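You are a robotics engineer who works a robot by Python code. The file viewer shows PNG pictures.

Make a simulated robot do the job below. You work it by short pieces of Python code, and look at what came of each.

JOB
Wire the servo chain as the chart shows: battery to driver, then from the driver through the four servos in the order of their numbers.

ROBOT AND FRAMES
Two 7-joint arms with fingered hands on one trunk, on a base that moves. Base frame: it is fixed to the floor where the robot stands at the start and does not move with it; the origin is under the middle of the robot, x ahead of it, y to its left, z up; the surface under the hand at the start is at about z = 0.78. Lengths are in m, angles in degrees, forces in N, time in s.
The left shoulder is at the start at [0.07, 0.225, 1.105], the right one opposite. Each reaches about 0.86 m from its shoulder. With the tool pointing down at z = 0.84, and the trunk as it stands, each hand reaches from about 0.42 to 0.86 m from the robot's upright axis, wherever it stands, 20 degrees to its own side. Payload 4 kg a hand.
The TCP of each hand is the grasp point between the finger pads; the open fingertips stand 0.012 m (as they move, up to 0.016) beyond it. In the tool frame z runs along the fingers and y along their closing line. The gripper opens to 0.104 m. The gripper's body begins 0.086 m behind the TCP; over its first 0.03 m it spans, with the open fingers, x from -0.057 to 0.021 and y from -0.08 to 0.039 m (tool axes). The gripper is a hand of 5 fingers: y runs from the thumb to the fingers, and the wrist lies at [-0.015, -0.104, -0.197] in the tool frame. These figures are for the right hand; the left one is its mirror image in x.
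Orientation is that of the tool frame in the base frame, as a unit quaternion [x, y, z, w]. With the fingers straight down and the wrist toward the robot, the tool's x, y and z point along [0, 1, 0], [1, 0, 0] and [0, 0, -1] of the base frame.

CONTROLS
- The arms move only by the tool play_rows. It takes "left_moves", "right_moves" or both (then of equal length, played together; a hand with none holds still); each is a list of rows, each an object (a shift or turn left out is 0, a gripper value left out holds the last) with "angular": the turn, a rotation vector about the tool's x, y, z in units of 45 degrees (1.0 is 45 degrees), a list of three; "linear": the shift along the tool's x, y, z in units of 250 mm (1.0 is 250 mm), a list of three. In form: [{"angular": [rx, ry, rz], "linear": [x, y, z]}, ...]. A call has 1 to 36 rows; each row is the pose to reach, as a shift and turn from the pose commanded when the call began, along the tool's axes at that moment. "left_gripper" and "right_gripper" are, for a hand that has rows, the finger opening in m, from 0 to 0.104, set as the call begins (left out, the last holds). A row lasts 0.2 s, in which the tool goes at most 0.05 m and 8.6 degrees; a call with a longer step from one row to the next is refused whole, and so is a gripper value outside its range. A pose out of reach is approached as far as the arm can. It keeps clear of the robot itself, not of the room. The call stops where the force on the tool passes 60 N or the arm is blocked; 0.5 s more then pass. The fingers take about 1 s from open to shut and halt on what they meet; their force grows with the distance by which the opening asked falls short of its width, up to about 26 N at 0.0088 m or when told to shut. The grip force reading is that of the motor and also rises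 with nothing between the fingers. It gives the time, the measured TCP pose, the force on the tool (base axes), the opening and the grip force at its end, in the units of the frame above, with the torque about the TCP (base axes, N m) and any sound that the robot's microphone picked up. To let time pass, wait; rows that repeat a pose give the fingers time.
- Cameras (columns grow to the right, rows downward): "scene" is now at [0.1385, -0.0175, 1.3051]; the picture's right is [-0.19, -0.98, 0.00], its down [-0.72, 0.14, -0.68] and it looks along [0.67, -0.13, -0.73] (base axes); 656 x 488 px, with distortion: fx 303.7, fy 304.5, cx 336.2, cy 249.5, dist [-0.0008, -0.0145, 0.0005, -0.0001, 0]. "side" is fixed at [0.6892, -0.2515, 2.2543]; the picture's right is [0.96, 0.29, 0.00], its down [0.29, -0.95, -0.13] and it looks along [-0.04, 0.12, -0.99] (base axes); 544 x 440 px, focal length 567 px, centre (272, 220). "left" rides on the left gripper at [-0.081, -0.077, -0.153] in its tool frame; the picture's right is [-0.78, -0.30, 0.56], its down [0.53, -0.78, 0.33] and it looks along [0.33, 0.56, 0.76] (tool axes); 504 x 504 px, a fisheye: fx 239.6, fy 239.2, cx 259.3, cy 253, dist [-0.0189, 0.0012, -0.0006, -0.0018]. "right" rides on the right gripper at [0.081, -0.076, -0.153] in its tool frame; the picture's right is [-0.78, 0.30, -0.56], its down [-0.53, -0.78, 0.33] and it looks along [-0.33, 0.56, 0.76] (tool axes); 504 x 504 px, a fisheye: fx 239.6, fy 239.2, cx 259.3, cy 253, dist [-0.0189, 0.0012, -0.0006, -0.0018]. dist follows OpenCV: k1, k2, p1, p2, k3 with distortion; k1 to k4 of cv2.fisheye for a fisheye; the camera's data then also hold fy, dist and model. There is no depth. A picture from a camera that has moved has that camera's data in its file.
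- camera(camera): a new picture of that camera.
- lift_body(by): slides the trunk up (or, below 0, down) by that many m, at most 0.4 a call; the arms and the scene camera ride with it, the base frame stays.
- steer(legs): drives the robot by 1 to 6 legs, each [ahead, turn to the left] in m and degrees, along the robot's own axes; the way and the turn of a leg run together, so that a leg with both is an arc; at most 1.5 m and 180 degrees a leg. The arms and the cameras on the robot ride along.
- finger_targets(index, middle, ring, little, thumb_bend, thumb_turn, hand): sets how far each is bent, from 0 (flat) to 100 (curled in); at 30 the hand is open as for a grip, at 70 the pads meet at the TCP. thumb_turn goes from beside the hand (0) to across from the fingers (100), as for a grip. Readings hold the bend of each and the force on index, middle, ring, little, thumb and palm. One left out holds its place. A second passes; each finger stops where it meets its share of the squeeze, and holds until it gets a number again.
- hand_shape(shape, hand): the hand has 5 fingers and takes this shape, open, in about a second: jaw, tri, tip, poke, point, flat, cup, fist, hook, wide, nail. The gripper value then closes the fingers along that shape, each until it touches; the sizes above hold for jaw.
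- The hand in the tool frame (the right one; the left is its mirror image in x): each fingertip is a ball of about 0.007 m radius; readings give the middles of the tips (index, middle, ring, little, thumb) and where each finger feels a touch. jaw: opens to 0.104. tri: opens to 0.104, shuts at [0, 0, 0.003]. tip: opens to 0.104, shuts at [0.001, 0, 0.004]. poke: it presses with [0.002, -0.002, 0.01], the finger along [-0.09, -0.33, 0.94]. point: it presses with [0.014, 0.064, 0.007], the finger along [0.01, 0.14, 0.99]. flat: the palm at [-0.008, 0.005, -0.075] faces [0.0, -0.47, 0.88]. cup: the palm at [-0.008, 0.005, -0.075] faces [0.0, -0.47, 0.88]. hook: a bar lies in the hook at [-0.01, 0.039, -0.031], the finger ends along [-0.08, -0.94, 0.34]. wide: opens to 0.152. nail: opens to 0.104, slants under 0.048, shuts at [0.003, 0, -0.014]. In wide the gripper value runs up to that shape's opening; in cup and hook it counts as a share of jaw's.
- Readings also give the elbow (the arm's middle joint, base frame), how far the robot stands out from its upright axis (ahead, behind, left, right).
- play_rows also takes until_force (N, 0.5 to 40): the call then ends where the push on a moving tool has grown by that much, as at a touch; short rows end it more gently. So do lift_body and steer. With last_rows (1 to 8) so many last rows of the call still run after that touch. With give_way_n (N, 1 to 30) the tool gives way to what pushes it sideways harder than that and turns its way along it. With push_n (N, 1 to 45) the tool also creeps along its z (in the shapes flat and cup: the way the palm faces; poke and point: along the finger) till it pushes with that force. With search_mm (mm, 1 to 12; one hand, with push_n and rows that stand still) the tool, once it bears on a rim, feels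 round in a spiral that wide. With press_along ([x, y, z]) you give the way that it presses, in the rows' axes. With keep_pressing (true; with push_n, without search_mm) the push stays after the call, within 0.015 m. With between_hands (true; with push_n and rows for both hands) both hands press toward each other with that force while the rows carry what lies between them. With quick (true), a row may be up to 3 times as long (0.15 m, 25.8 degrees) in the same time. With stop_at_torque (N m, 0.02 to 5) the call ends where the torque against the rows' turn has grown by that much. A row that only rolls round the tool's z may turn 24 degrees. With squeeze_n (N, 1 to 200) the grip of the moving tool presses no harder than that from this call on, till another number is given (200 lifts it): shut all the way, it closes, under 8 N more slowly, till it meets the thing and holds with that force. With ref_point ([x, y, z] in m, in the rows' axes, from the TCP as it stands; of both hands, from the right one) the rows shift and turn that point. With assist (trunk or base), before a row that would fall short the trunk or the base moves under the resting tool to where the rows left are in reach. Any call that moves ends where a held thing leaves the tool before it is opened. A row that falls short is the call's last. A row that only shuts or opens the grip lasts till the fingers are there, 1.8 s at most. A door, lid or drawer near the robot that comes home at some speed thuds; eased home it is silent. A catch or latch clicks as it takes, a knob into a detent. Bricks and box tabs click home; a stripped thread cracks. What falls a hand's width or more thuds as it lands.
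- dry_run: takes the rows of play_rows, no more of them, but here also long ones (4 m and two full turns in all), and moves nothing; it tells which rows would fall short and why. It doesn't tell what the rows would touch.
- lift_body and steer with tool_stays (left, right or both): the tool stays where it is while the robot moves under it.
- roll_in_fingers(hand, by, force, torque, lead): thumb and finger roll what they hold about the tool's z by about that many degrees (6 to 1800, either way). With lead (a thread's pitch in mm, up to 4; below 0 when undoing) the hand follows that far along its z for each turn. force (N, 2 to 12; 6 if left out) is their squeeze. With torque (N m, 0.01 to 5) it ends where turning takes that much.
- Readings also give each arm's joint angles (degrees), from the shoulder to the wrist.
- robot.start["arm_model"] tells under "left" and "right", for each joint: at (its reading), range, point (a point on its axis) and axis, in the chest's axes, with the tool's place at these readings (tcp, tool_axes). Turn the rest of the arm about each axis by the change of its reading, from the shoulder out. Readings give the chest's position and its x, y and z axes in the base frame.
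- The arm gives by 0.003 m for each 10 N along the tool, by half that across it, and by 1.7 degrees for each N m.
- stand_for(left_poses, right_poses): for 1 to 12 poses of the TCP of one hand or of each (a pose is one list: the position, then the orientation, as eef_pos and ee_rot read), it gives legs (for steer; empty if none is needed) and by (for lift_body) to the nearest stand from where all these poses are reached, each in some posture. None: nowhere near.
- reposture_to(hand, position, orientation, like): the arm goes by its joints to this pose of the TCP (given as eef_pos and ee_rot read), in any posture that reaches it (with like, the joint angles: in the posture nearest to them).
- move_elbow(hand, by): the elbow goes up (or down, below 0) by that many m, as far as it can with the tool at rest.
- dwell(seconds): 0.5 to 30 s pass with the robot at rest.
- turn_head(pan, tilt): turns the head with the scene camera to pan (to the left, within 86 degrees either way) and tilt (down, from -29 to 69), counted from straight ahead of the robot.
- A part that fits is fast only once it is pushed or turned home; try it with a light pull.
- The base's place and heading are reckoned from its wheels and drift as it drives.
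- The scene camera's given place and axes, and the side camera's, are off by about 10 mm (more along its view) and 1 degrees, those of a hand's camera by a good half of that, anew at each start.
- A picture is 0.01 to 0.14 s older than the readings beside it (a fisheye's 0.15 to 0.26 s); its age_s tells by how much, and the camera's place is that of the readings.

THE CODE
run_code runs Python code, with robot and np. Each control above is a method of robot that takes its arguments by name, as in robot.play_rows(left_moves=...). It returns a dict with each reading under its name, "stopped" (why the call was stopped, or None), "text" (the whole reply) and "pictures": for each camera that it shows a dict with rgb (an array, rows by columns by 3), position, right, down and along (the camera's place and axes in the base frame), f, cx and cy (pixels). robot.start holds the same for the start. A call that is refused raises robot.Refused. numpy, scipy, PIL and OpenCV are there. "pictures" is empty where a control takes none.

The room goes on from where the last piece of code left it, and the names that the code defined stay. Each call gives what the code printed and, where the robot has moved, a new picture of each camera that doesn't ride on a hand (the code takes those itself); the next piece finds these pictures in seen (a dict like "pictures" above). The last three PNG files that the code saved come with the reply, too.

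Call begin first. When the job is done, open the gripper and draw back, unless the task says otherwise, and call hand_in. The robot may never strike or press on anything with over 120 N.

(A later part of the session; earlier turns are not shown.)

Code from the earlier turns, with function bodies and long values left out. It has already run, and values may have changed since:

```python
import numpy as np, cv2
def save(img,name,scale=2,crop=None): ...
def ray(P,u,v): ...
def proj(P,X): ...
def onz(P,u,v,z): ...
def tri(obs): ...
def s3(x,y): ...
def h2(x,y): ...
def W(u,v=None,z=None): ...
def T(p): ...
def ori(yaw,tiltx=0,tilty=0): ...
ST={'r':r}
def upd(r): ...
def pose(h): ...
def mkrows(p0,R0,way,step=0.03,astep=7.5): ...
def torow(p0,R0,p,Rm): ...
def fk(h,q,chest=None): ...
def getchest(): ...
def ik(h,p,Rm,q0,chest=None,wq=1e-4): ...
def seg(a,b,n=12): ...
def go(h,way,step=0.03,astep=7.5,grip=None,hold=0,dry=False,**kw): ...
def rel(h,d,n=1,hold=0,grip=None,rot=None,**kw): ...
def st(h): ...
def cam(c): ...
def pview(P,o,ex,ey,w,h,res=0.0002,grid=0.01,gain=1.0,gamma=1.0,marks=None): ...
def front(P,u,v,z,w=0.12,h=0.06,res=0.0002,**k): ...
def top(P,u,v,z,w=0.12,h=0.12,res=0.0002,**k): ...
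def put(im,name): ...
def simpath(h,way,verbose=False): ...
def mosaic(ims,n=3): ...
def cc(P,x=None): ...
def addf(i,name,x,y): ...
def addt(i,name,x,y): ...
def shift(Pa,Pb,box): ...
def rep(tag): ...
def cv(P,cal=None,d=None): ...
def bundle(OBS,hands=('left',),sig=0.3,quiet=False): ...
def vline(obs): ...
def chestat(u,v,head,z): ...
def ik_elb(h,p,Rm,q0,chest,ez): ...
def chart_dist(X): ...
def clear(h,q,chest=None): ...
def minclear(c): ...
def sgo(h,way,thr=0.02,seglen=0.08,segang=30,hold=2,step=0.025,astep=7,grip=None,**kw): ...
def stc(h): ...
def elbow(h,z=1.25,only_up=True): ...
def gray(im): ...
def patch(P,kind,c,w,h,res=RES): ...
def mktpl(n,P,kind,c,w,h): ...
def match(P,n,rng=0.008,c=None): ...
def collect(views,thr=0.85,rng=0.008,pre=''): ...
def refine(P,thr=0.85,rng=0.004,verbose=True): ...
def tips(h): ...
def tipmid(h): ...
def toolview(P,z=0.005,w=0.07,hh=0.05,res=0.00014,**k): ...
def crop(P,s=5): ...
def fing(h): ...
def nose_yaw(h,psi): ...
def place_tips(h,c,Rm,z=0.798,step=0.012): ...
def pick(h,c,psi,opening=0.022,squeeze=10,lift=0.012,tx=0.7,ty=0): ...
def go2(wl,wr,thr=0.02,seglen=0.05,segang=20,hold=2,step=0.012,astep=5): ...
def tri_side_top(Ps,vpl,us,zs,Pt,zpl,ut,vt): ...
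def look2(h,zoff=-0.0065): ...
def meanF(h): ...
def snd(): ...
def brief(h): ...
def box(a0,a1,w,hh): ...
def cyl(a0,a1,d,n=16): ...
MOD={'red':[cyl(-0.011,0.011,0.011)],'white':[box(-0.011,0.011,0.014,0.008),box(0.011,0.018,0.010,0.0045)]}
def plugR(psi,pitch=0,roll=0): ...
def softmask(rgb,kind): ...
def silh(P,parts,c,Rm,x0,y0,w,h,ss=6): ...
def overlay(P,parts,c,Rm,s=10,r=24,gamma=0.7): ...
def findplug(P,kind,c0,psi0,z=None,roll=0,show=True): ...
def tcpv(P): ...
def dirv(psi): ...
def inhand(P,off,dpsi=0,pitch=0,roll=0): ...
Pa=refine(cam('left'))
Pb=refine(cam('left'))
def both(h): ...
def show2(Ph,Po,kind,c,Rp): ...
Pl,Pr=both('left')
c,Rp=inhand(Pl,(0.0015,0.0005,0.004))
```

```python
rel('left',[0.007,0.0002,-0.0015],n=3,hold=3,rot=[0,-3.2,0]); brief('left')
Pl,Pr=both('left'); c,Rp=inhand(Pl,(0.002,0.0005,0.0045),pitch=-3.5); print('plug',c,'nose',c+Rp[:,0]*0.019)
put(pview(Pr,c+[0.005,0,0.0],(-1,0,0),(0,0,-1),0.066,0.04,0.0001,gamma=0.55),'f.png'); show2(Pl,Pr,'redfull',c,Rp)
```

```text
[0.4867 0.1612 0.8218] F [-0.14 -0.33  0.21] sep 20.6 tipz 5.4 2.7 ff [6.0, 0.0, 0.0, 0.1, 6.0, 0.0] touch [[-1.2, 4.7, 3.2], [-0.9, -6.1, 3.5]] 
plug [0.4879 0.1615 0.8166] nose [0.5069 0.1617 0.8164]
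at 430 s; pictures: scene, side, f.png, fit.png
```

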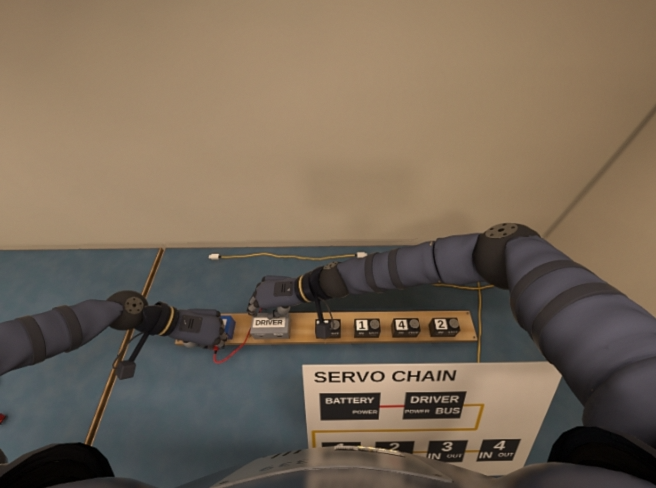

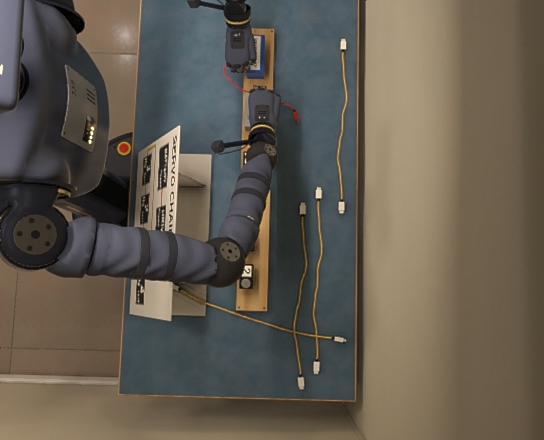

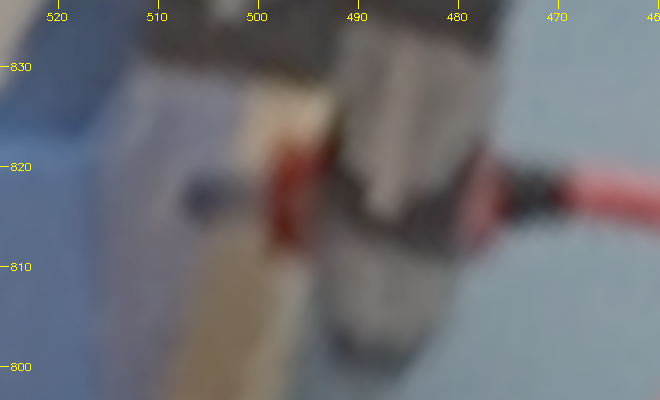

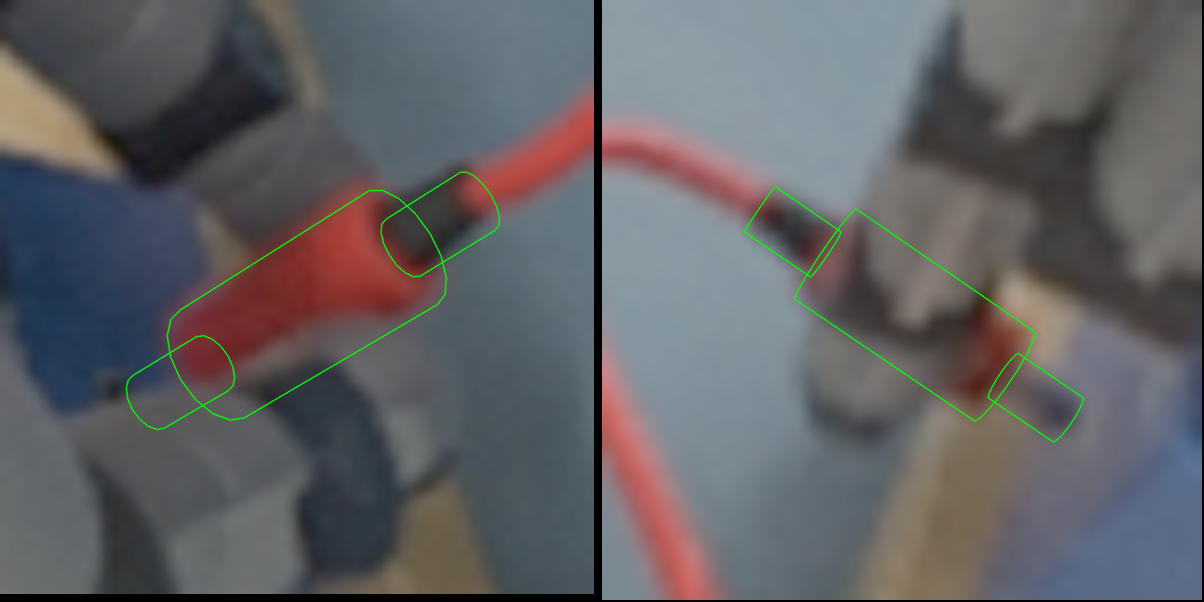

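```python
def feed(h,n,dstep=0.001,fmax=2.5,d=(1,0,0)):
    for i in range(n):
        r=rel(h,np.array(d)*dstep,n=1,hold=3); brief(h); F=meanF(h)
        if r['stopped'] or np.linalg.norm(F)>fmax: break
feed('left',10)
Pl,Pr=both('left'); c,Rp=inhand(Pl,(0.002,0.0005,0.0045),pitch=-3.5); print('plug',c,'nose',c+Rp[:,0]*0.019)
put(pview(Pr,c+[0.005,0,0.0],(-1,0,0),(0,0,-1),0.066,0.04,0.0001,gamma=0.55),'f.png'); show2(Pl,Pr,'redfull',c,Rp)
```

```text
[0.4883 0.1618 0.8203] F [-0.16  0.   -0.13] sep 20.6 tipz 5.4 2.7 ff [6.0, 0.1, 0.1, 0.0, 6.1, 0.1] touch [[-1.7, 5.0, 4.4], [-0.9, -6.0, 3.4]] 
[0.4898 0.1611 0.8212] F [-1.22 -0.05  0.13] sep 21.4 tipz 5.4 2.5 ff [6.1, 0.0, 0.0, 0.0, 6.1, 0.1] touch [[-0.8, 5.3, 4.0], [-0.8, -5.3, 3.0]] 
[0.4897 0.1613 0.8192] F [-1.58  0.06 -0.05] sep 21.2 tipz 5.4 2.7 ff [6.3, 0.0, 0.0, 0.1, 6.2, 0.1] touch [[-0.8, 5.0, 4.0], [-0.8, -6.1, 3.7]] 
[0.4922 0.16   0.8206] F [-2.24  0.03  0.2 ] sep 20.4 tipz 5.4 3.4 ff [11.8, 0.0, 0.0, 0.0, 11.9, 0.0] touch [[-0.9, 4.8, 4.8], [-1.5, -6.4, 2.7]] 
[0.4925 0.1601 0.8204] F [-2.59  0.74 -0.23] sep 20.4 tipz 5.4 3.4 ff [11.7, 0.1, 0.0, 0.1, 12.2, 0.1] touch [[-0.7, 4.8, 4.5], [-1.0, -6.4, 2.9]] 
plug [0.4929 0.1609 0.8156] nose [0.5119 0.161  0.8153]
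at 435 s; pictures: scene, side, f.png, fit.png
```

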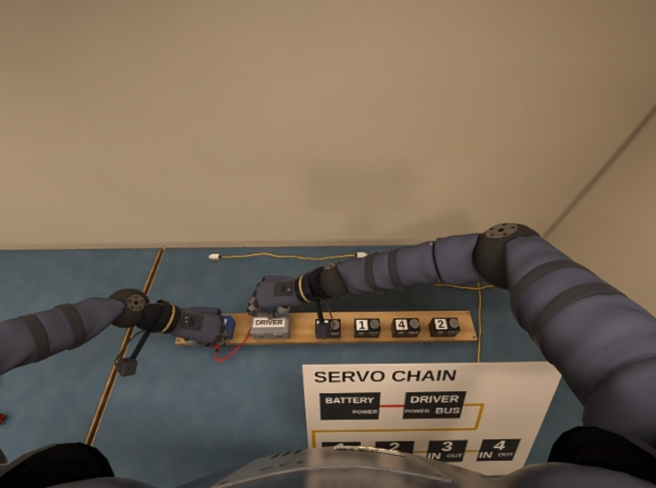

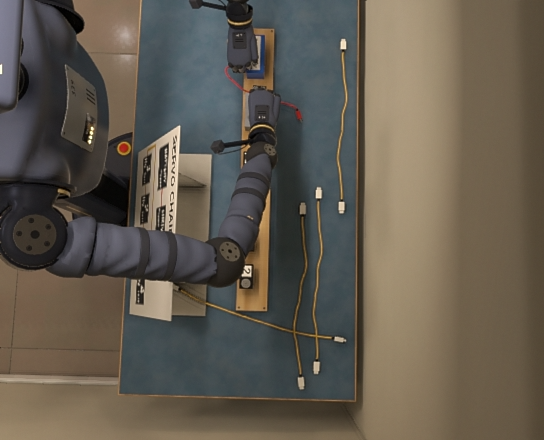

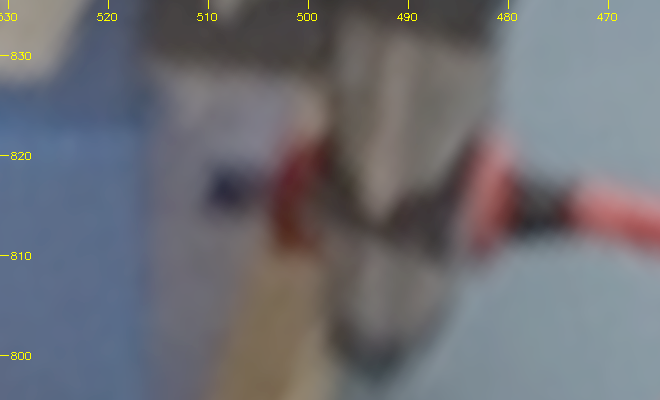

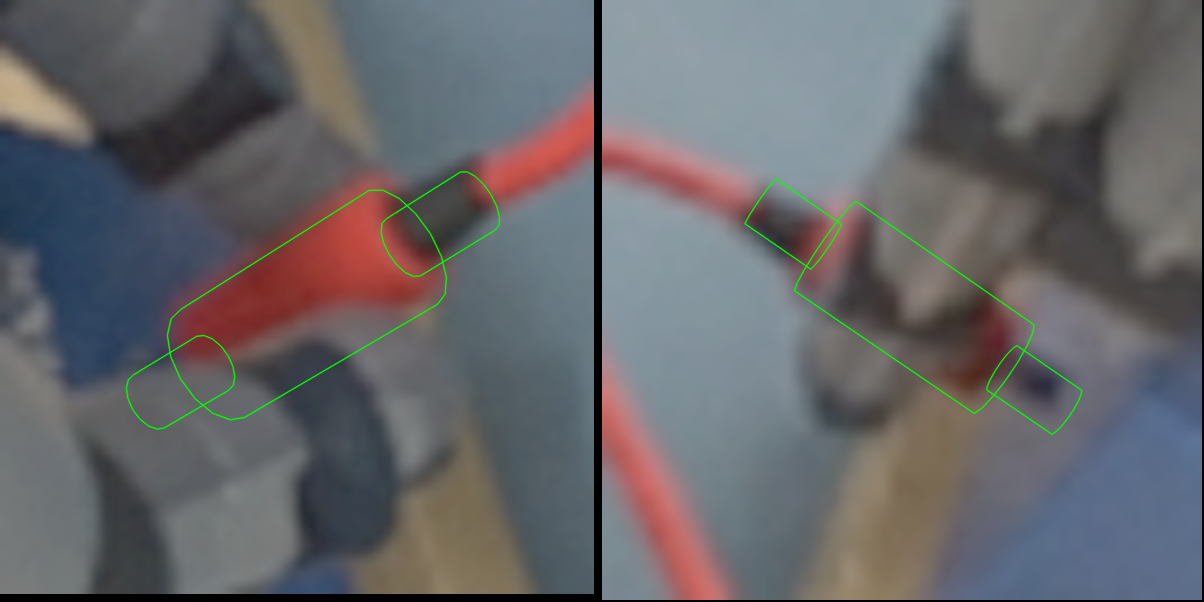

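```python
rel('left',[0,0.0003,0.0007],n=1,hold=1)
feed('left',9,fmax=9)
Pl,Pr=both('left'); c,Rp=inhand(Pl,(0.002,0.0005,0.0045),pitch=-3.5); print('plug',c,'nose',c+Rp[:,0]*0.019)
put(pview(Pr,c+[0.005,0,0.0],(-1,0,0),(0,0,-1),0.066,0.04,0.0001,gamma=0.55),'f.png'); show2(Pl,Pr,'redfull',c,Rp)
```

```text
[0.4916 0.1603 0.8207] F [-3.48  0.08 -0.09] sep 20.4 tipz 5.4 3.4 ff [12.1, 0.0, 0.1, 0.1, 12.1, 0.0] touch [[-0.9, 4.8, 3.7], [-0.7, -5.8, 2.8]] 
[0.4922 0.1604 0.8212] F [-4.31  0.35 -0.04] sep 20.4 tipz 5.4 3.4 ff [12.0, 0.1, 0.0, 0.0, 12.3, 0.1] touch [[-0.9, 5.0, 4.0], [-1.2, -6.4, 2.3]] 
[0.492  0.1593 0.8214] F [-4.53 -0.08 -0.23] sep 20.4 tipz 5.4 3.4 ff [12.0, 0.1, 0.0, 0.1, 12.1, 0.1] touch [[-1.8, 4.8, 3.6], [-1.0, -6.5, 3.6]] 
[0.4925 0.1593 0.8211] F [-5.58 -0.05 -0.21] sep 20.4 tipz 5.4 3.4 ff [12.2, 0.0, 0.1, 0.1, 12.3, 0.0] touch [[-0.9, 4.4, 3.7], [-0.8, -5.6, 2.7]] 
[0.4945 0.1594 0.8204] F [-6.15 -0.39 -0.34] sep 20.4 tipz 5.4 3.4 ff [12.4, 0.0, 0.0, 0.0, 12.3, 0.0] touch [[-1.0, 4.1, 3.1], [-0.6, -6.1, 2.8]] 
[0.4947 0.1595 0.8208] F [-6.95 -0.37 -0.21] sep 20.4 tipz 5.4 3.4 ff [12.4, 0.0, 0.1, 0.1, 12.2, 0.0] touch [[-1.2, 5.0, 4.1], [-0.5, -6.3, 3.4]] 
[0.4949 0.1595 0.8203] F [-7.57 -0.3   0.14] sep 20.4 tipz 5.4 3.4 ff [12.5, 0.0, 0.1, 0.0, 12.3, 0.1] touch [[-1.4, 5.9, 3.7], [-1.5, -5.8, 2.6]] 
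[0.4954 0.1615 0.8198] F [-6.14  0.95 -0.17] sep 18.1 tipz 3.8 2.7 ff [13.4, 0.1, 0.1, 0.0, 12.7, 0.0] touch [[-1.0, 4.6, 4.2], [-0.2, -5.9, 3.4]] 
[0.4977 0.1612 0.822 ] F [-7.43 -0.49 -0.9 ] sep 19.5 tipz 5.0 2.7 ff [13.2, 0.0, 0.1, 0.0, 12.4, 0.0] touch [[-1.1, 4.8, 3.5], [-0.4, -5.8, 2.7]] 
plug [0.499  0.1616 0.816 ] nose [0.518  0.1617 0.8156]
at 445 s; pictures: scene, side, f.png, fit.png
```

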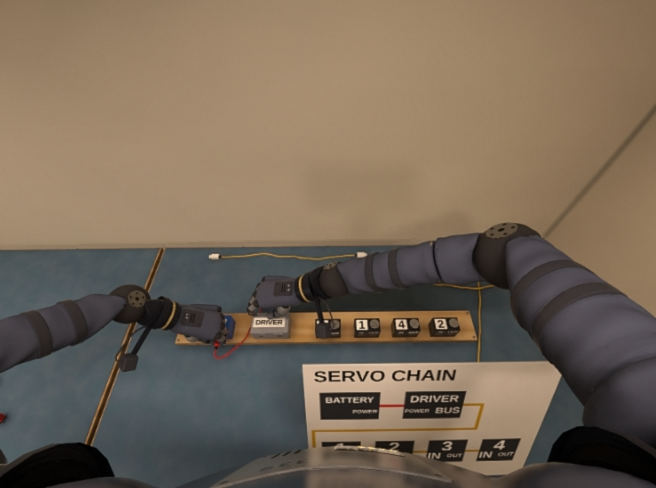

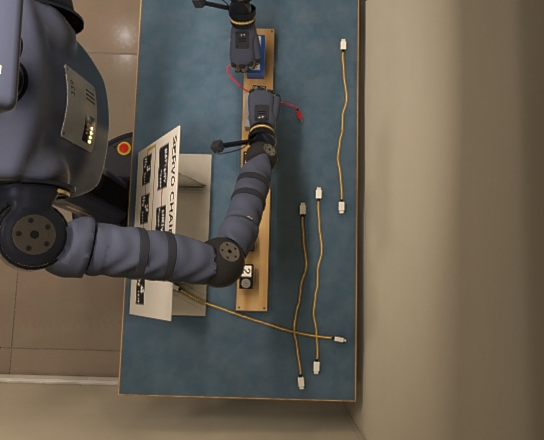

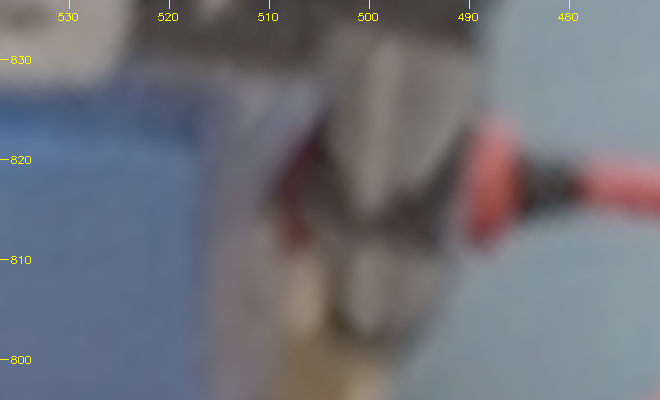

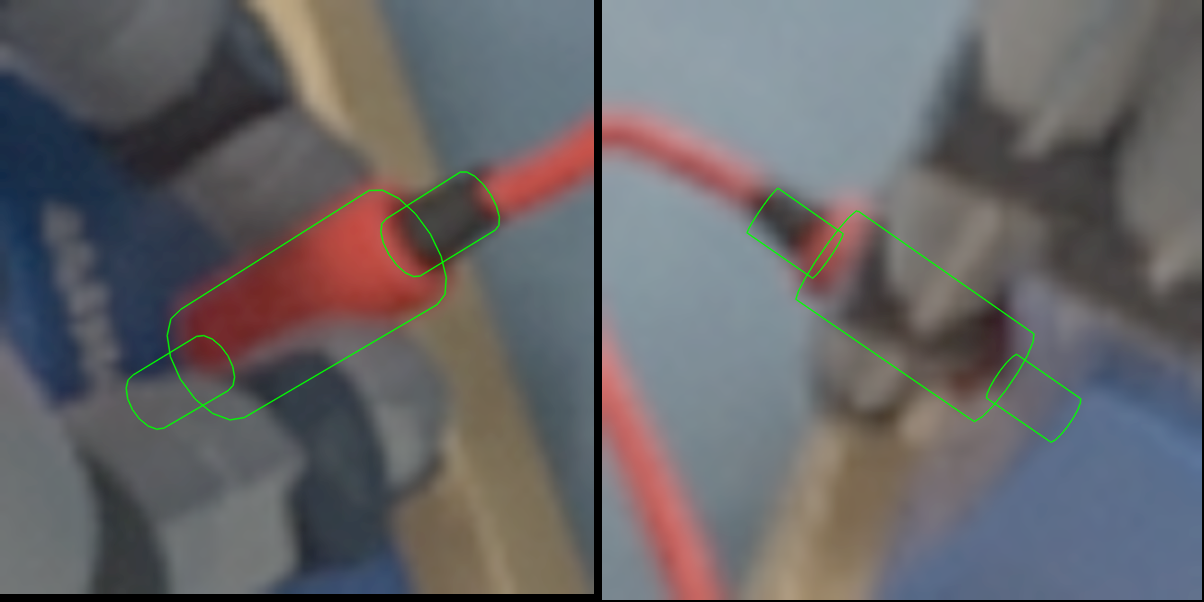

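```python
print([k for k in ST['r'].keys()])
feed('left',6,fmax=12)
Pl,Pr=both('left'); c,Rp=inhand(Pl,(0.002,0.0005,0.0045),pitch=-3.5); print('plug',c,'nose',c+Rp[:,0]*0.019)
put(pview(Pr,np.array([0.50,0.1613,0.8167]),(-1,0,0),(0,0,-1),0.066,0.04,0.0001,gamma=0.55),'f.png'); print(ST['r']['text'][:900])
```

```text
['stopped', 'text', 'time_s', 'left_eef_pos', 'left_ee_rot', 'left_ft_force', 'left_mean force', 'left_torque', 'left_grip_width', 'left_grip_force', 'left_shape', 'left_bend', 'left_finger forces', 'left_fingertips', 'left_touch', 'left_joint angles', 'left_elbow', 'right_eef_pos', 'right_ee_rot', 'right_ft_force', 'right_mean force', 'right_torque', 'right_grip_width', 'right_grip_force', 'right_shape', 'right_bend', 'right_finger forces', 'right_fingertips', 'right_joint angles', 'right_elbow', "left joints allow a turn about the tool's z of", 'trunk travel left (down, up)', 'robot x, y, heading', 'stands out', 'chest position', 'chest axes', 'head pan, tilt', 'pictures']
[0.4979 0.1613 0.8221] F [-6.57 -0.72 -1.07] sep 19.5 tipz 5.0 2.7 ff [13.6, 0.0, 0.0, 0.0, 12.7, 0.0] touch [[-1.3, 4.9, 4.9], [-0.8, -5.6, 3.4]] 
[0.4985 0.1613 0.8216] F [-6.76 -0.83 -1.12] sep 19.5 tipz 5.0 2.7 ff [13.7, 0.0, 0.0, 0.0, 12.6, 0.1] touch [[-1.4, 5.0, 2.8], [-0.3, -5.3, 3.3]] ['heard: snap']
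[0.4995 0.1597 0.8213] F [-7.5  -0.58 -1.11] sep 19.2 tipz 5.0 3.6 ff [13.0, 0.0, 0.0, 0.0, 12.9, 0.0] touch [[-1.5, 5.1, 3.0], [-0.6, -6.4, 3.2]] 
[0.4997 0.1598 0.8212] F [-8.63 -0.44 -1.38] sep 19.2 tipz 5.0 3.6 ff [13.3, 0.0, 0.0, 0.0, 12.8, 0.0] touch [[-1.0, 4.3, 4.3], [-1.2, -6.1, 2.4]] 
[0.5006 0.1606 0.8227] F [-9.59 -0.74 -2.55] sep 19.2 tipz 5.0 3.6 ff [13.3, 0.0, 0.0, 0.0, 12.5, 0.1] touch [[-1.0, 5.3, 3.9], [-0.4, -5.9, 2.8]] 
[0.5011 0.1606 0.8223] F [-11.3   -0.63  -0.99] sep 19.8 tipz 5.0 2.9 ff [13.3, 0.1, 0.0, 0.1, 13.0, 0.0] touch [[-0.8, 5.5, 3.2], [-0.7, -5.8, 2.8]] 
plug [0.5026 0.1614 0.8161] nose [0.5216 0.1615 0.8156]
time_s: 450.2
left_eef_pos: [0.44, 0.2887, 0.8223]
left_ee_rot: [0.99, 0.136, 0.021, -0.001]
left_ft_force: [-10.5, -4.0, -1.2]
left_mean force: [-10.72, -3.63, -0.99]
left_torque: [-0.02, 0.05, -0.03]
left_grip_width: 0.0044
left_grip_force: 12.0
left_shape: tip
left_bend: [67.0, 100.0, 100.0, 100.0, 67.0, 100.0]
left_finger forces: [13.3, 0.1, 0.0, 0.1, 13.0, 0.0]
left_fingertips: [[-0.0011, 0.0089, 0.005], [0.0078, -0.0019, -0.0598], [0.0253, -0.0035, -0.0649], [0.0365, -0.0061, -0.0696], [-0.0017, -0.0109, 0.0029]]
left_touch: [[-0.0008, 0.0055, 0.0032], -, -, -, [-0.0007, -0.0058, 0.0028]]
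left_joint angles: [38.8, 62.9, -82.7, 91.0, 112.0, -38.9, -91.3]
left_elbow: [0.1846, 0.4555, 1.2123]
right_eef_pos: [0.5098, 0.1937, 0.8669]
right_ee_rot: [-0.133, 0.967, 0.213, -0.028]
right_ft_force: [-0.1, 0.3, 0.7]
right_mean force: [-0.17, -0.1, 0.01]
right_torque: [0.02, 0.0, -0.03]
right_
at 450 s; pictures: scene, side, f.png
```

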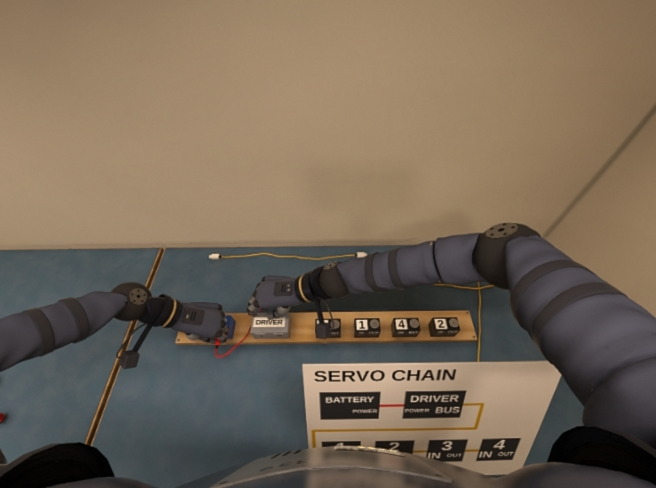

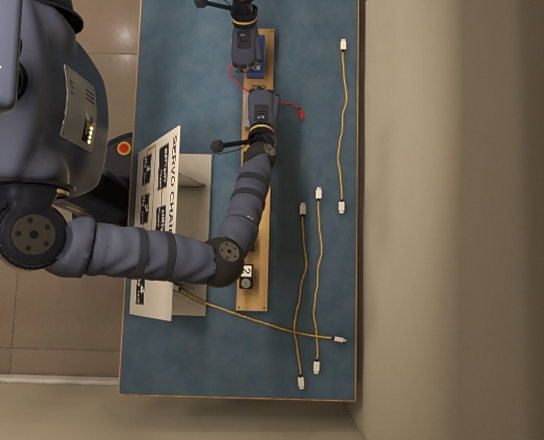

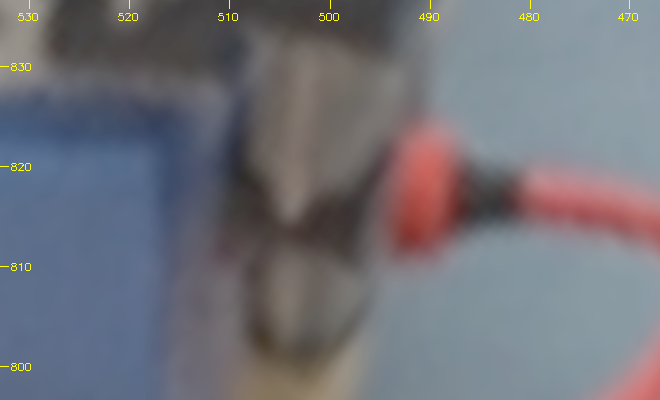

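```python
def ease(h,pull=2.0,n=14):
    for i in range(n):
        F=meanF(h); d=0.002 if F[0]<-2.5 else 0.001
        r=rel(h,[-d,np.clip(F[1]*0.0002,-.0005,.0005),np.clip(F[2]*0.0002,-.0005,.0005)],n=1,hold=3); F=meanF(h)
        if r['stopped'] or F[0]>pull or snd(): break
    brief(h)
    if meanF(h)[0]>1: rel(h,[meanF(h)[0]*0.001,0,0],n=1,hold=3); brief(h)
ease('left')
upd(robot.play_rows(left_moves=[{}]*4,left_gripper=0.018)); brief('left')
rel('left',[-0.006,0,0.04],n=5,hold=3)
sgo('left',(W(0.50,0.215,0.88),ori(-90)),hold=3)
Pl,Pr=both('left')
put(mosaic([top(Pl,0.49,0.16,0.8167,0.05,0.06,0.0001,gamma=0.7),pview(Pr,np.array([0.50,0.1613,0.8167]),(-1,0,0),(0,0,-1),0.06,0.04,0.0001,gamma=0.55)],2),'f.png')
```

```text
[0.4971 0.1612 0.8222] F [ 3.49  0.88 -0.51] sep 20.3 tipz 4.9 2.6 ff [11.4, 0.0, 0.1, 0.0, 12.3, 0.0] touch [[-0.6, 5.1, 4.4], [-0.1, -5.7, 3.5]] 
[0.4981 0.1613 0.8224] F [-0.07  0.57 -0.61] sep 21.4 tipz 4.5 2.8 ff [5.9, 0.1, 0.0, 0.0, 6.2, 0.0] touch [[-0.6, 5.1, 3.4], [-1.1, -5.5, 3.3]] 
[0.5006 0.1612 0.8222] F [ 0.03  0.19 -0.39] sep 33.9 tipz 4.3 3.4 ff [0.0, 0.1, 0.0, 0.0, 0.0, 0.1] touch [None, None]
at 463 s; pictures: scene, side, f.png
```

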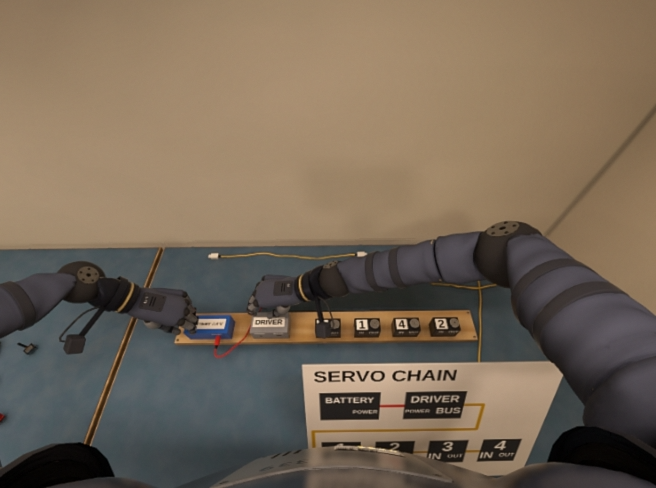

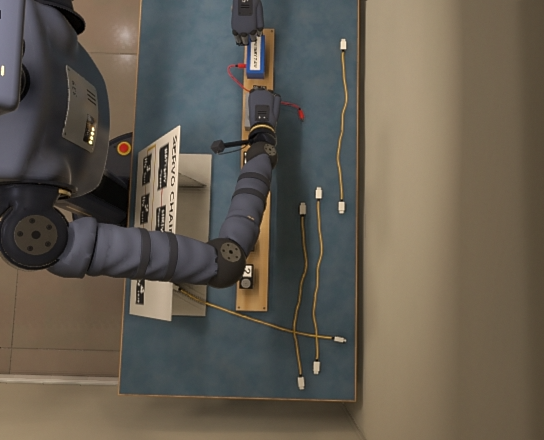

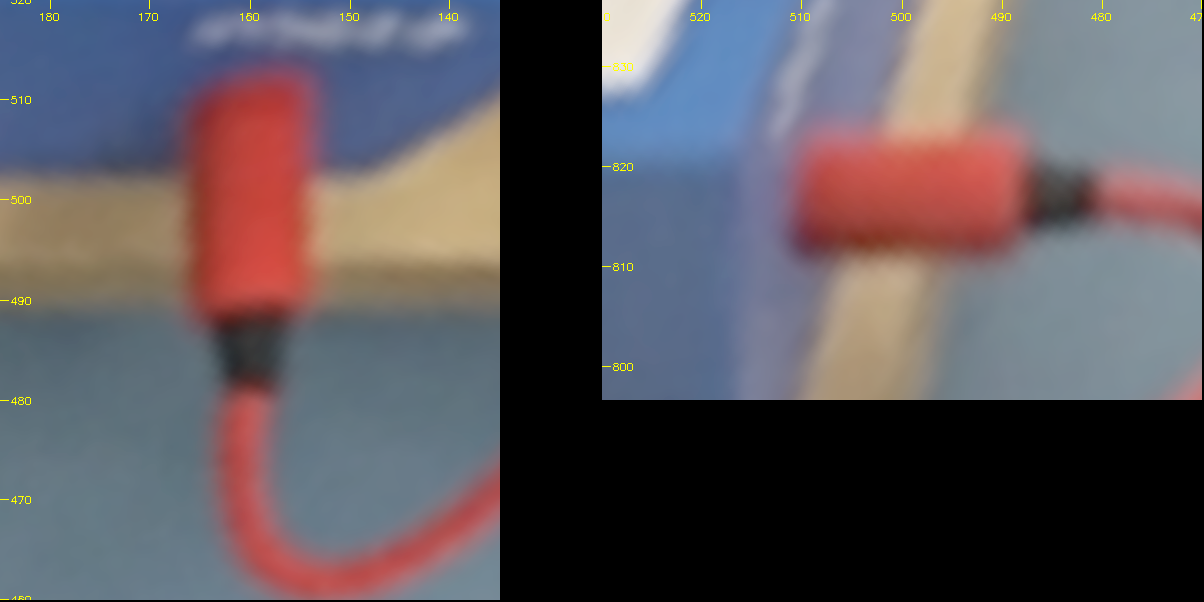

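```python
sgo('left',(W(0.55,0.26,0.92),ori(-70)))
sgo('right',[(W(0.58,0.02,0.89),ori(70)),(W(0.67,0.005,0.85),ori(25))],hold=3); stc('right')
Pr=refine(cam('right')); c,psi=findplug(Pr,'red',(0.655,0.035),-65); save(Pr['rgb'],'r.png',1.5)
```

```text
right t 468.9 uvz [0.6695 0.0063 0.8515] yaw 24.7 zax [-0.005  0.004 -1.   ] F [ 0.4 -0.7 -0.8] w 0.0241 gf 0.2 q [67.0, -2.0, -113.0, 66.0, 34.0, -45.0, 79.0] elb [ 0.502 -0.312  1.205]
    {'up': (0.135, 0.268), 'fore': (0.132, 0.199), 'wrist': (0.151, 0.12), 'cam': (0.187, 0.225)}
refine ['dA', 'dB'] [-0.1 -0.   0.3  0.3  0.8  0.8] res 0.06
plug [0.6574 0.0428 0.7853] psi -72.1
at 469 s; pictures: scene, side, fit.png, r.png
```

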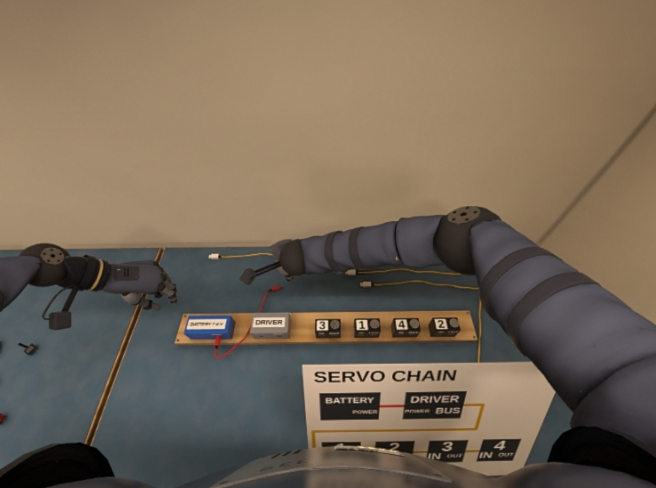

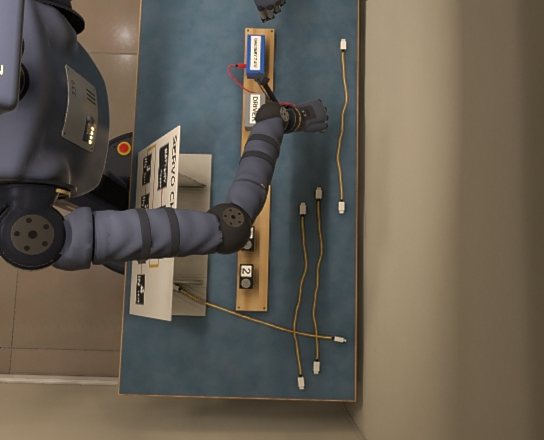

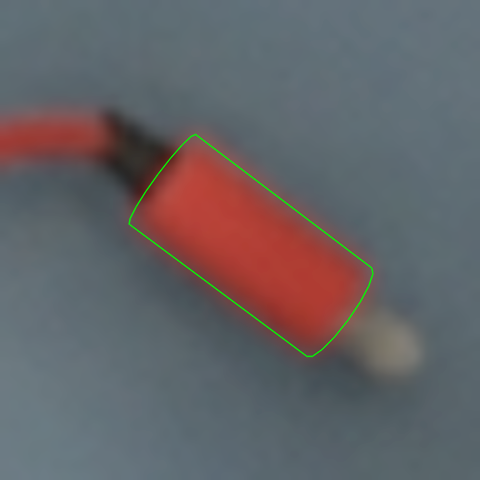

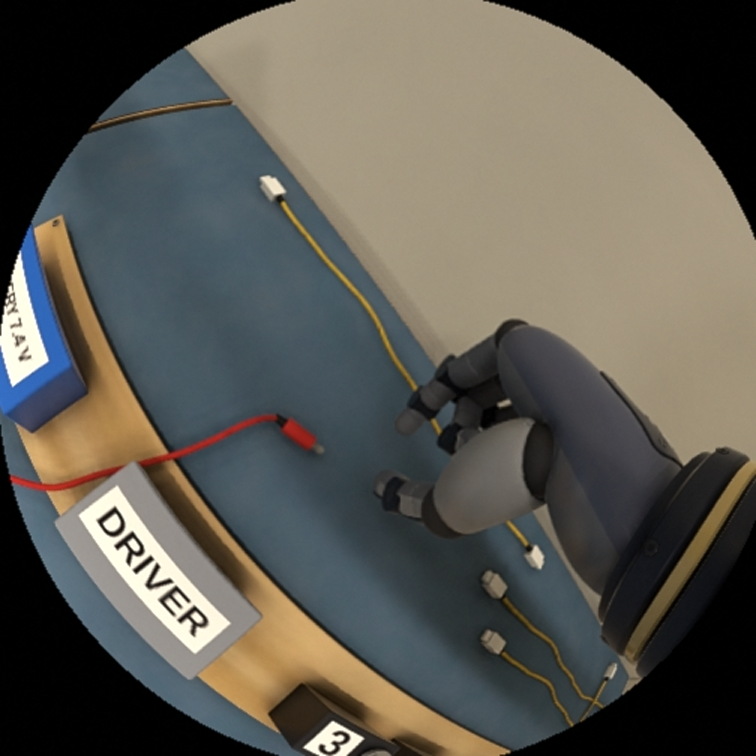

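```python
upd(robot.dwell(seconds=0.5)); stc('left'); stc('right')
Pr=refine(cam('right')); c,psi=findplug(Pr,'red',c,psi,show=False)
w=(W(c[0],c[1],0.79),ori(nose_yaw('right',psi)))
print(simpath('right',w)); print(go('right',w,dry=True)['text'][:300])
```

```text
left t 469.4 uvz [0.5494 0.2609 0.9187] yaw -70.3 zax [-0.002 -0.    -1.   ] F [-1.  -0.7 -0.5] w 0.0173 gf 0.0 q [47.0, 76.0, -79.0, 91.0, 122.0, -45.0, -81.0] elb [0.271 0.42  1.276]
    {'up': (0.33, 0.503), 'fore': (0.413, 0.253), 'wrist': (0.344, 0.221), 'cam': (0.343, 0.345)}
right t 469.4 uvz [0.6696 0.0064 0.8515] yaw 24.9 zax [-0.003  0.003 -1.   ] F [0.5 0.4 0. ] w 0.0241 gf 0.1 q [67.0, -2.0, -113.0, 66.0, 34.0, -45.0, 79.0] elb [ 0.502 -0.312  1.205]
    {'up': (0.135, 0.268), 'fore': (0.132, 0.2), 'wrist': (0.151, 0.12), 'cam': (0.187, 0.226)}
refine ['dA', 'dB'] [-0.2  0.1  0.3  0.1  0.3  0.4] res 0.05
plug [0.6573 0.0428 0.7853] psi -72.5
({'up': (0.077, 0.286), 'fore': (0.076, 0.208), 'wrist': (0.148, 0.127), 'cam': (0.208, 0.228)}, array([  56.,  -15., -114.,   43.,   30.,  -43.,   83.]), np.float64(0.0))
every row is in reach
right fingertips at the last pose, as now bent (base frame): [[0.638, 0.225, 0.785], [0.624, 0.207, 0.836], [0.63, 0.191, 0.845], [0.636, 0.18, 0.851], [0.607, 0.205, 0.786]]
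at 469 s; pictures: scene, side
```

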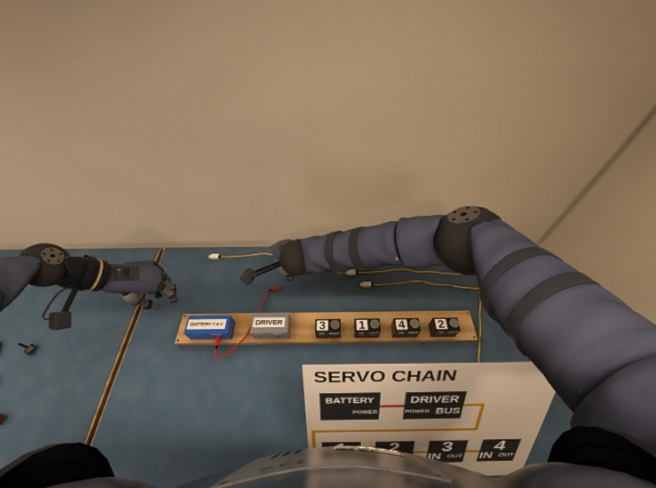

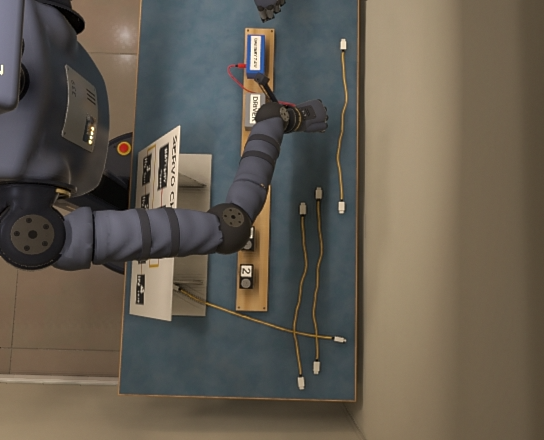

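```python
PP=pick('right',c-0.0015*dirv(psi),psi,squeeze=5)
upd(robot.play_rows(right_moves=[{}]*2,squeeze_n=3.5)); brief('right')
if ST['r']['right_finger forces'][0]>1.5:
    ok=sgo('right',[(W(0.64,0.035,0.865),ori(25)),(W(0.5577,-0.0057,0.861),ori(45))],step=0.007,astep=3,hold=3); brief('right'); stc('right')
    Pr=refine(cam('right')); c,Rp=inhand(Pr,(0.0015,0.0,0.0088)); print(c,T(tcpv(Pr)[0]),T(pose('right')[0]))
    put(mosaic([overlay(Pr,MOD['red'],c,Rp),top(Pr,0.545,0.005,0.8385,0.06,0.06,0.000125)],2),'fit.png')
```

```text
STOPPED: stopped in row 9 (right hand): the force on the tool changed by as much as was asked; the commanded pose now lies on the row's line, as far along as the tool got
right t 475.4 uvz [0.6568 0.0461 0.7922] yaw 17.4 zax [-0.008 -0.009 -1.   ] F [-0.7 -0.3  0.5] w 0.0242 gf 0.0 q [48.0, -13.0, -93.0, 44.0, 17.0, -48.0, 70.0] elb [ 0.439 -0.25   1.123]
  tips [-0.0001, 0.0183, 0.0036] [0.0001, -0.0194, 0.0026] forces [0.5, 0.0, 0.0, 0.0, 0.0, 0.0] bend [61.0, 93.0, 95.0, 96.0, 61.0, 100.0] w 0.0242 gf 0.0 touch [[0.0033, 0.0201, 0.0118], None, None, None, None]
right t 479.0 uvz [0.6567 0.0446 0.7918] yaw 17.4 zax [-0.007 -0.007 -1.   ] F [-0.2  0.1  2.7] w 0.0134 gf 5.2 q [48.0, -13.0, -93.0, 44.0, 17.0, -47.0, 70.0] elb [ 0.435 -0.249  1.124]
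  tips [0.0011, 0.0093, 0.0028] [0.0006, -0.0107, 0.0019] forces [3.7, 0.1, 0.1, 0.1, 3.0, 0.0] bend [69.0, 100.0, 100.0, 100.0, 66.0, 100.0] w 0.0134 gf 5.2 touch [[0.0026, 0.0072, 0.0059], None, None, None, [0.0, -0.0052, 0.0049]]
right t 480.5 uvz [0.6561 0.0445 0.8019] yaw 17.4 zax [-0.008 -0.009 -1.   ] F [-0.7 -0.6 -0.9] w 0.0105 gf 5.2 q [48.0, -11.0, -93.0, 48.0, 17.0, -50.0, 70.0] elb [ 0.441 -0.257  1.125]
  tips [0.0011, 0.0093, 0.0028] [0.0006, -0.0107, 0.0019] forces [2.5, 0.1, 0.0, 0.1, 2.5, 0.0] bend [68.0, 100.0, 100.0, 100.0, 66.0, 100.0] w 0.0105 gf 5.2 touch [[0.0007, 0.0046, 0.0064], None, None, None, [-0.0003, -0.0058, 0.0048]]
[0.656  0.0445 0.8017] F [ 0.1  -0.08  0.19] sep 20.0 tipz 2.8 1.9 ff [1.9, 0.0, 0.1, 0.1, 2.1, 0.0] touch [[1.2, 4.5, 5.7], [0.2, -5.3, 5.2]] 
[ 0.5595 -0.0048  0.8619] F [ 0.2  -0.23 -0.07] sep 20.0 tipz 2.8 1.9 ff [1.8, 0.0, 0.0, 0.1, 1.8, 0.0] touch [[0.9, 5.6, 5.7], [0.7, -4.7, 5.1]] 
right t 487.7 uvz [ 0.5595 -0.0048  0.8619] yaw 45.0 zax [-0.005  0.007 -1.   ] F [0.9 0.1 0. ] w 0.0108 gf 3.8 q [54.0, 12.0, -99.0, 91.0, 22.0, -51.0, 57.0] elb [ 0.469 -0.39   1.144]
    {'up': (0.07, 0.302), 'fore': (0.066, 0.283), 'wrist': (0.067, 0.221), 'cam': (0.066, 0.343)}
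refine ['n3', 'n1', 'dA', 'dB', 'bA', 'bB', 'fDrv'] [-0.5  0.2  0.7  0.5 -2.6 -0.7] res 0.07
[ 0.5599 -0.0063  0.8523] [ 0.5589 -0.0053  0.8611] [ 0.5595 -0.0048  0.8619]
at 488 s; pictures: scene, side, pick.png, fit.png
```

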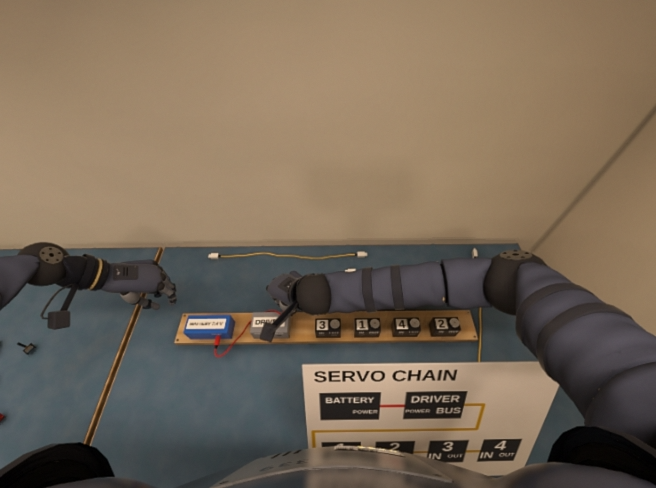

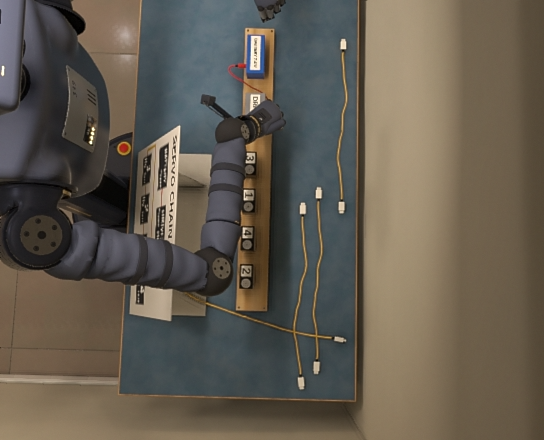

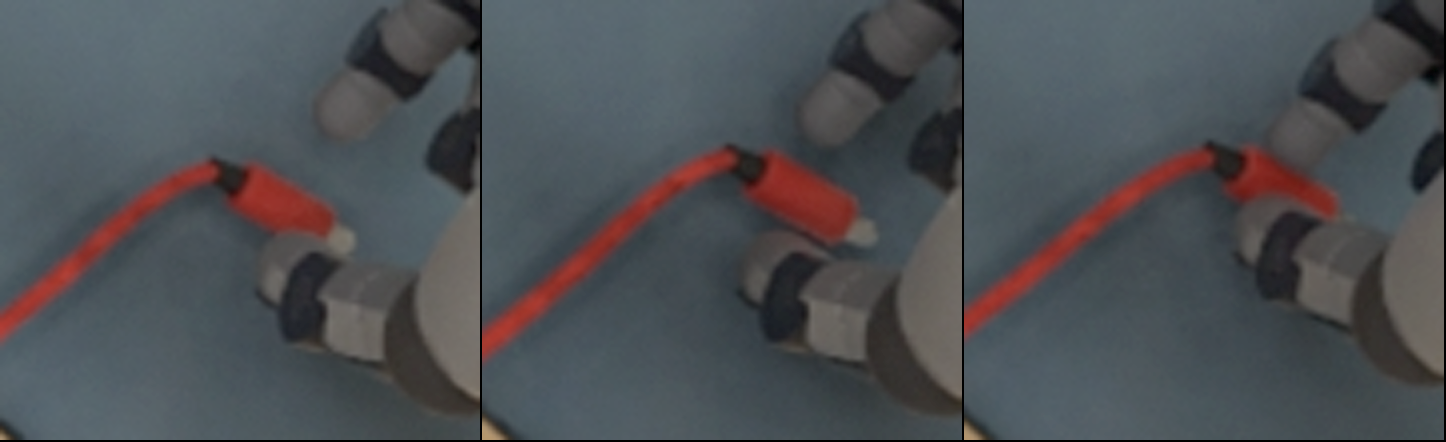

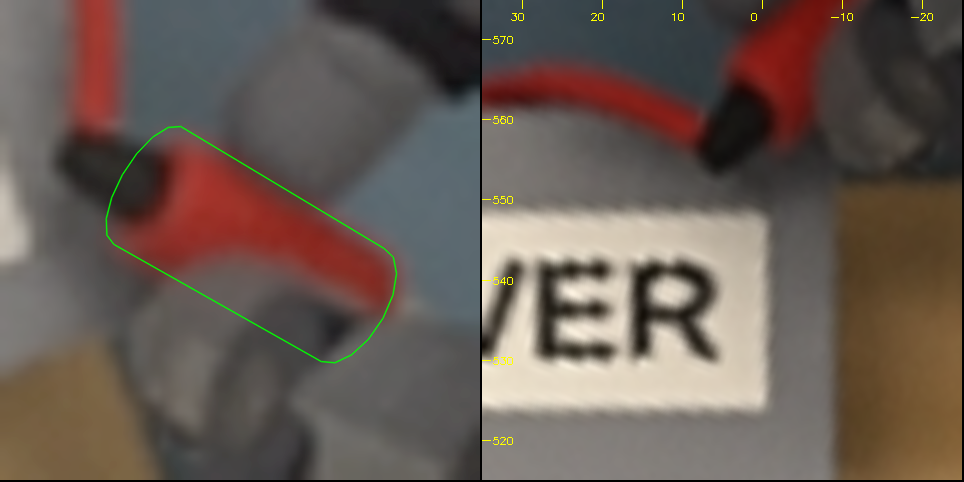

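```python
elbow('right',1.2); brief('right')
ok=sgo('right',[(W(0.575,0.04,0.885),ori(55)),(W(0.54,0.075,0.915),ori(65)),(W(0.515,0.045,0.91),ori(60)),(W(0.535,0.01,0.885),ori(45))],step=0.007,astep=3,hold=3); brief('right'); stc('right')
Pr=refine(cam('right')); save(Pr['rgb'],'r.png',2)
```

```text
[ 0.5591 -0.0045  0.8617] F None sep 20.0 tipz 2.8 1.9 ff [1.8, 0.0, 0.0, 0.0, 1.7, 0.0] touch [[0.8, 5.3, 6.6], [0.1, -5.8, 5.3]] 
[0.5335 0.0086 0.885 ] F [-0.3  -0.31 -0.01] sep 20.0 tipz 2.8 1.9 ff [1.7, 0.0, 0.0, 0.1, 1.7, 0.0] touch [[0.6, 5.3, 5.9], [-0.1, -5.3, 4.9]] 
right t 497.0 uvz [0.5335 0.0086 0.885 ] yaw 45.2 zax [ 0.006 -0.001 -1.   ] F [0.5 0.3 0.1] w 0.0108 gf 3.5 q [62.0, 8.0, -107.0, 96.0, 22.0, -55.0, 68.0] elb [ 0.492 -0.371  1.178]
    {'up': (0.111, 0.279), 'fore': (0.049, 0.289), 'wrist': (0.046, 0.247), 'cam': (0.055, 0.37)}
refine ['n3', 'n1', 'dA', 'bA', 'bB', 'fDrv'] [-0.4 -0.5  1.5 -0.5 -0.6 -0.1] res 0.11
at 497 s; pictures: scene, side, r.png
```

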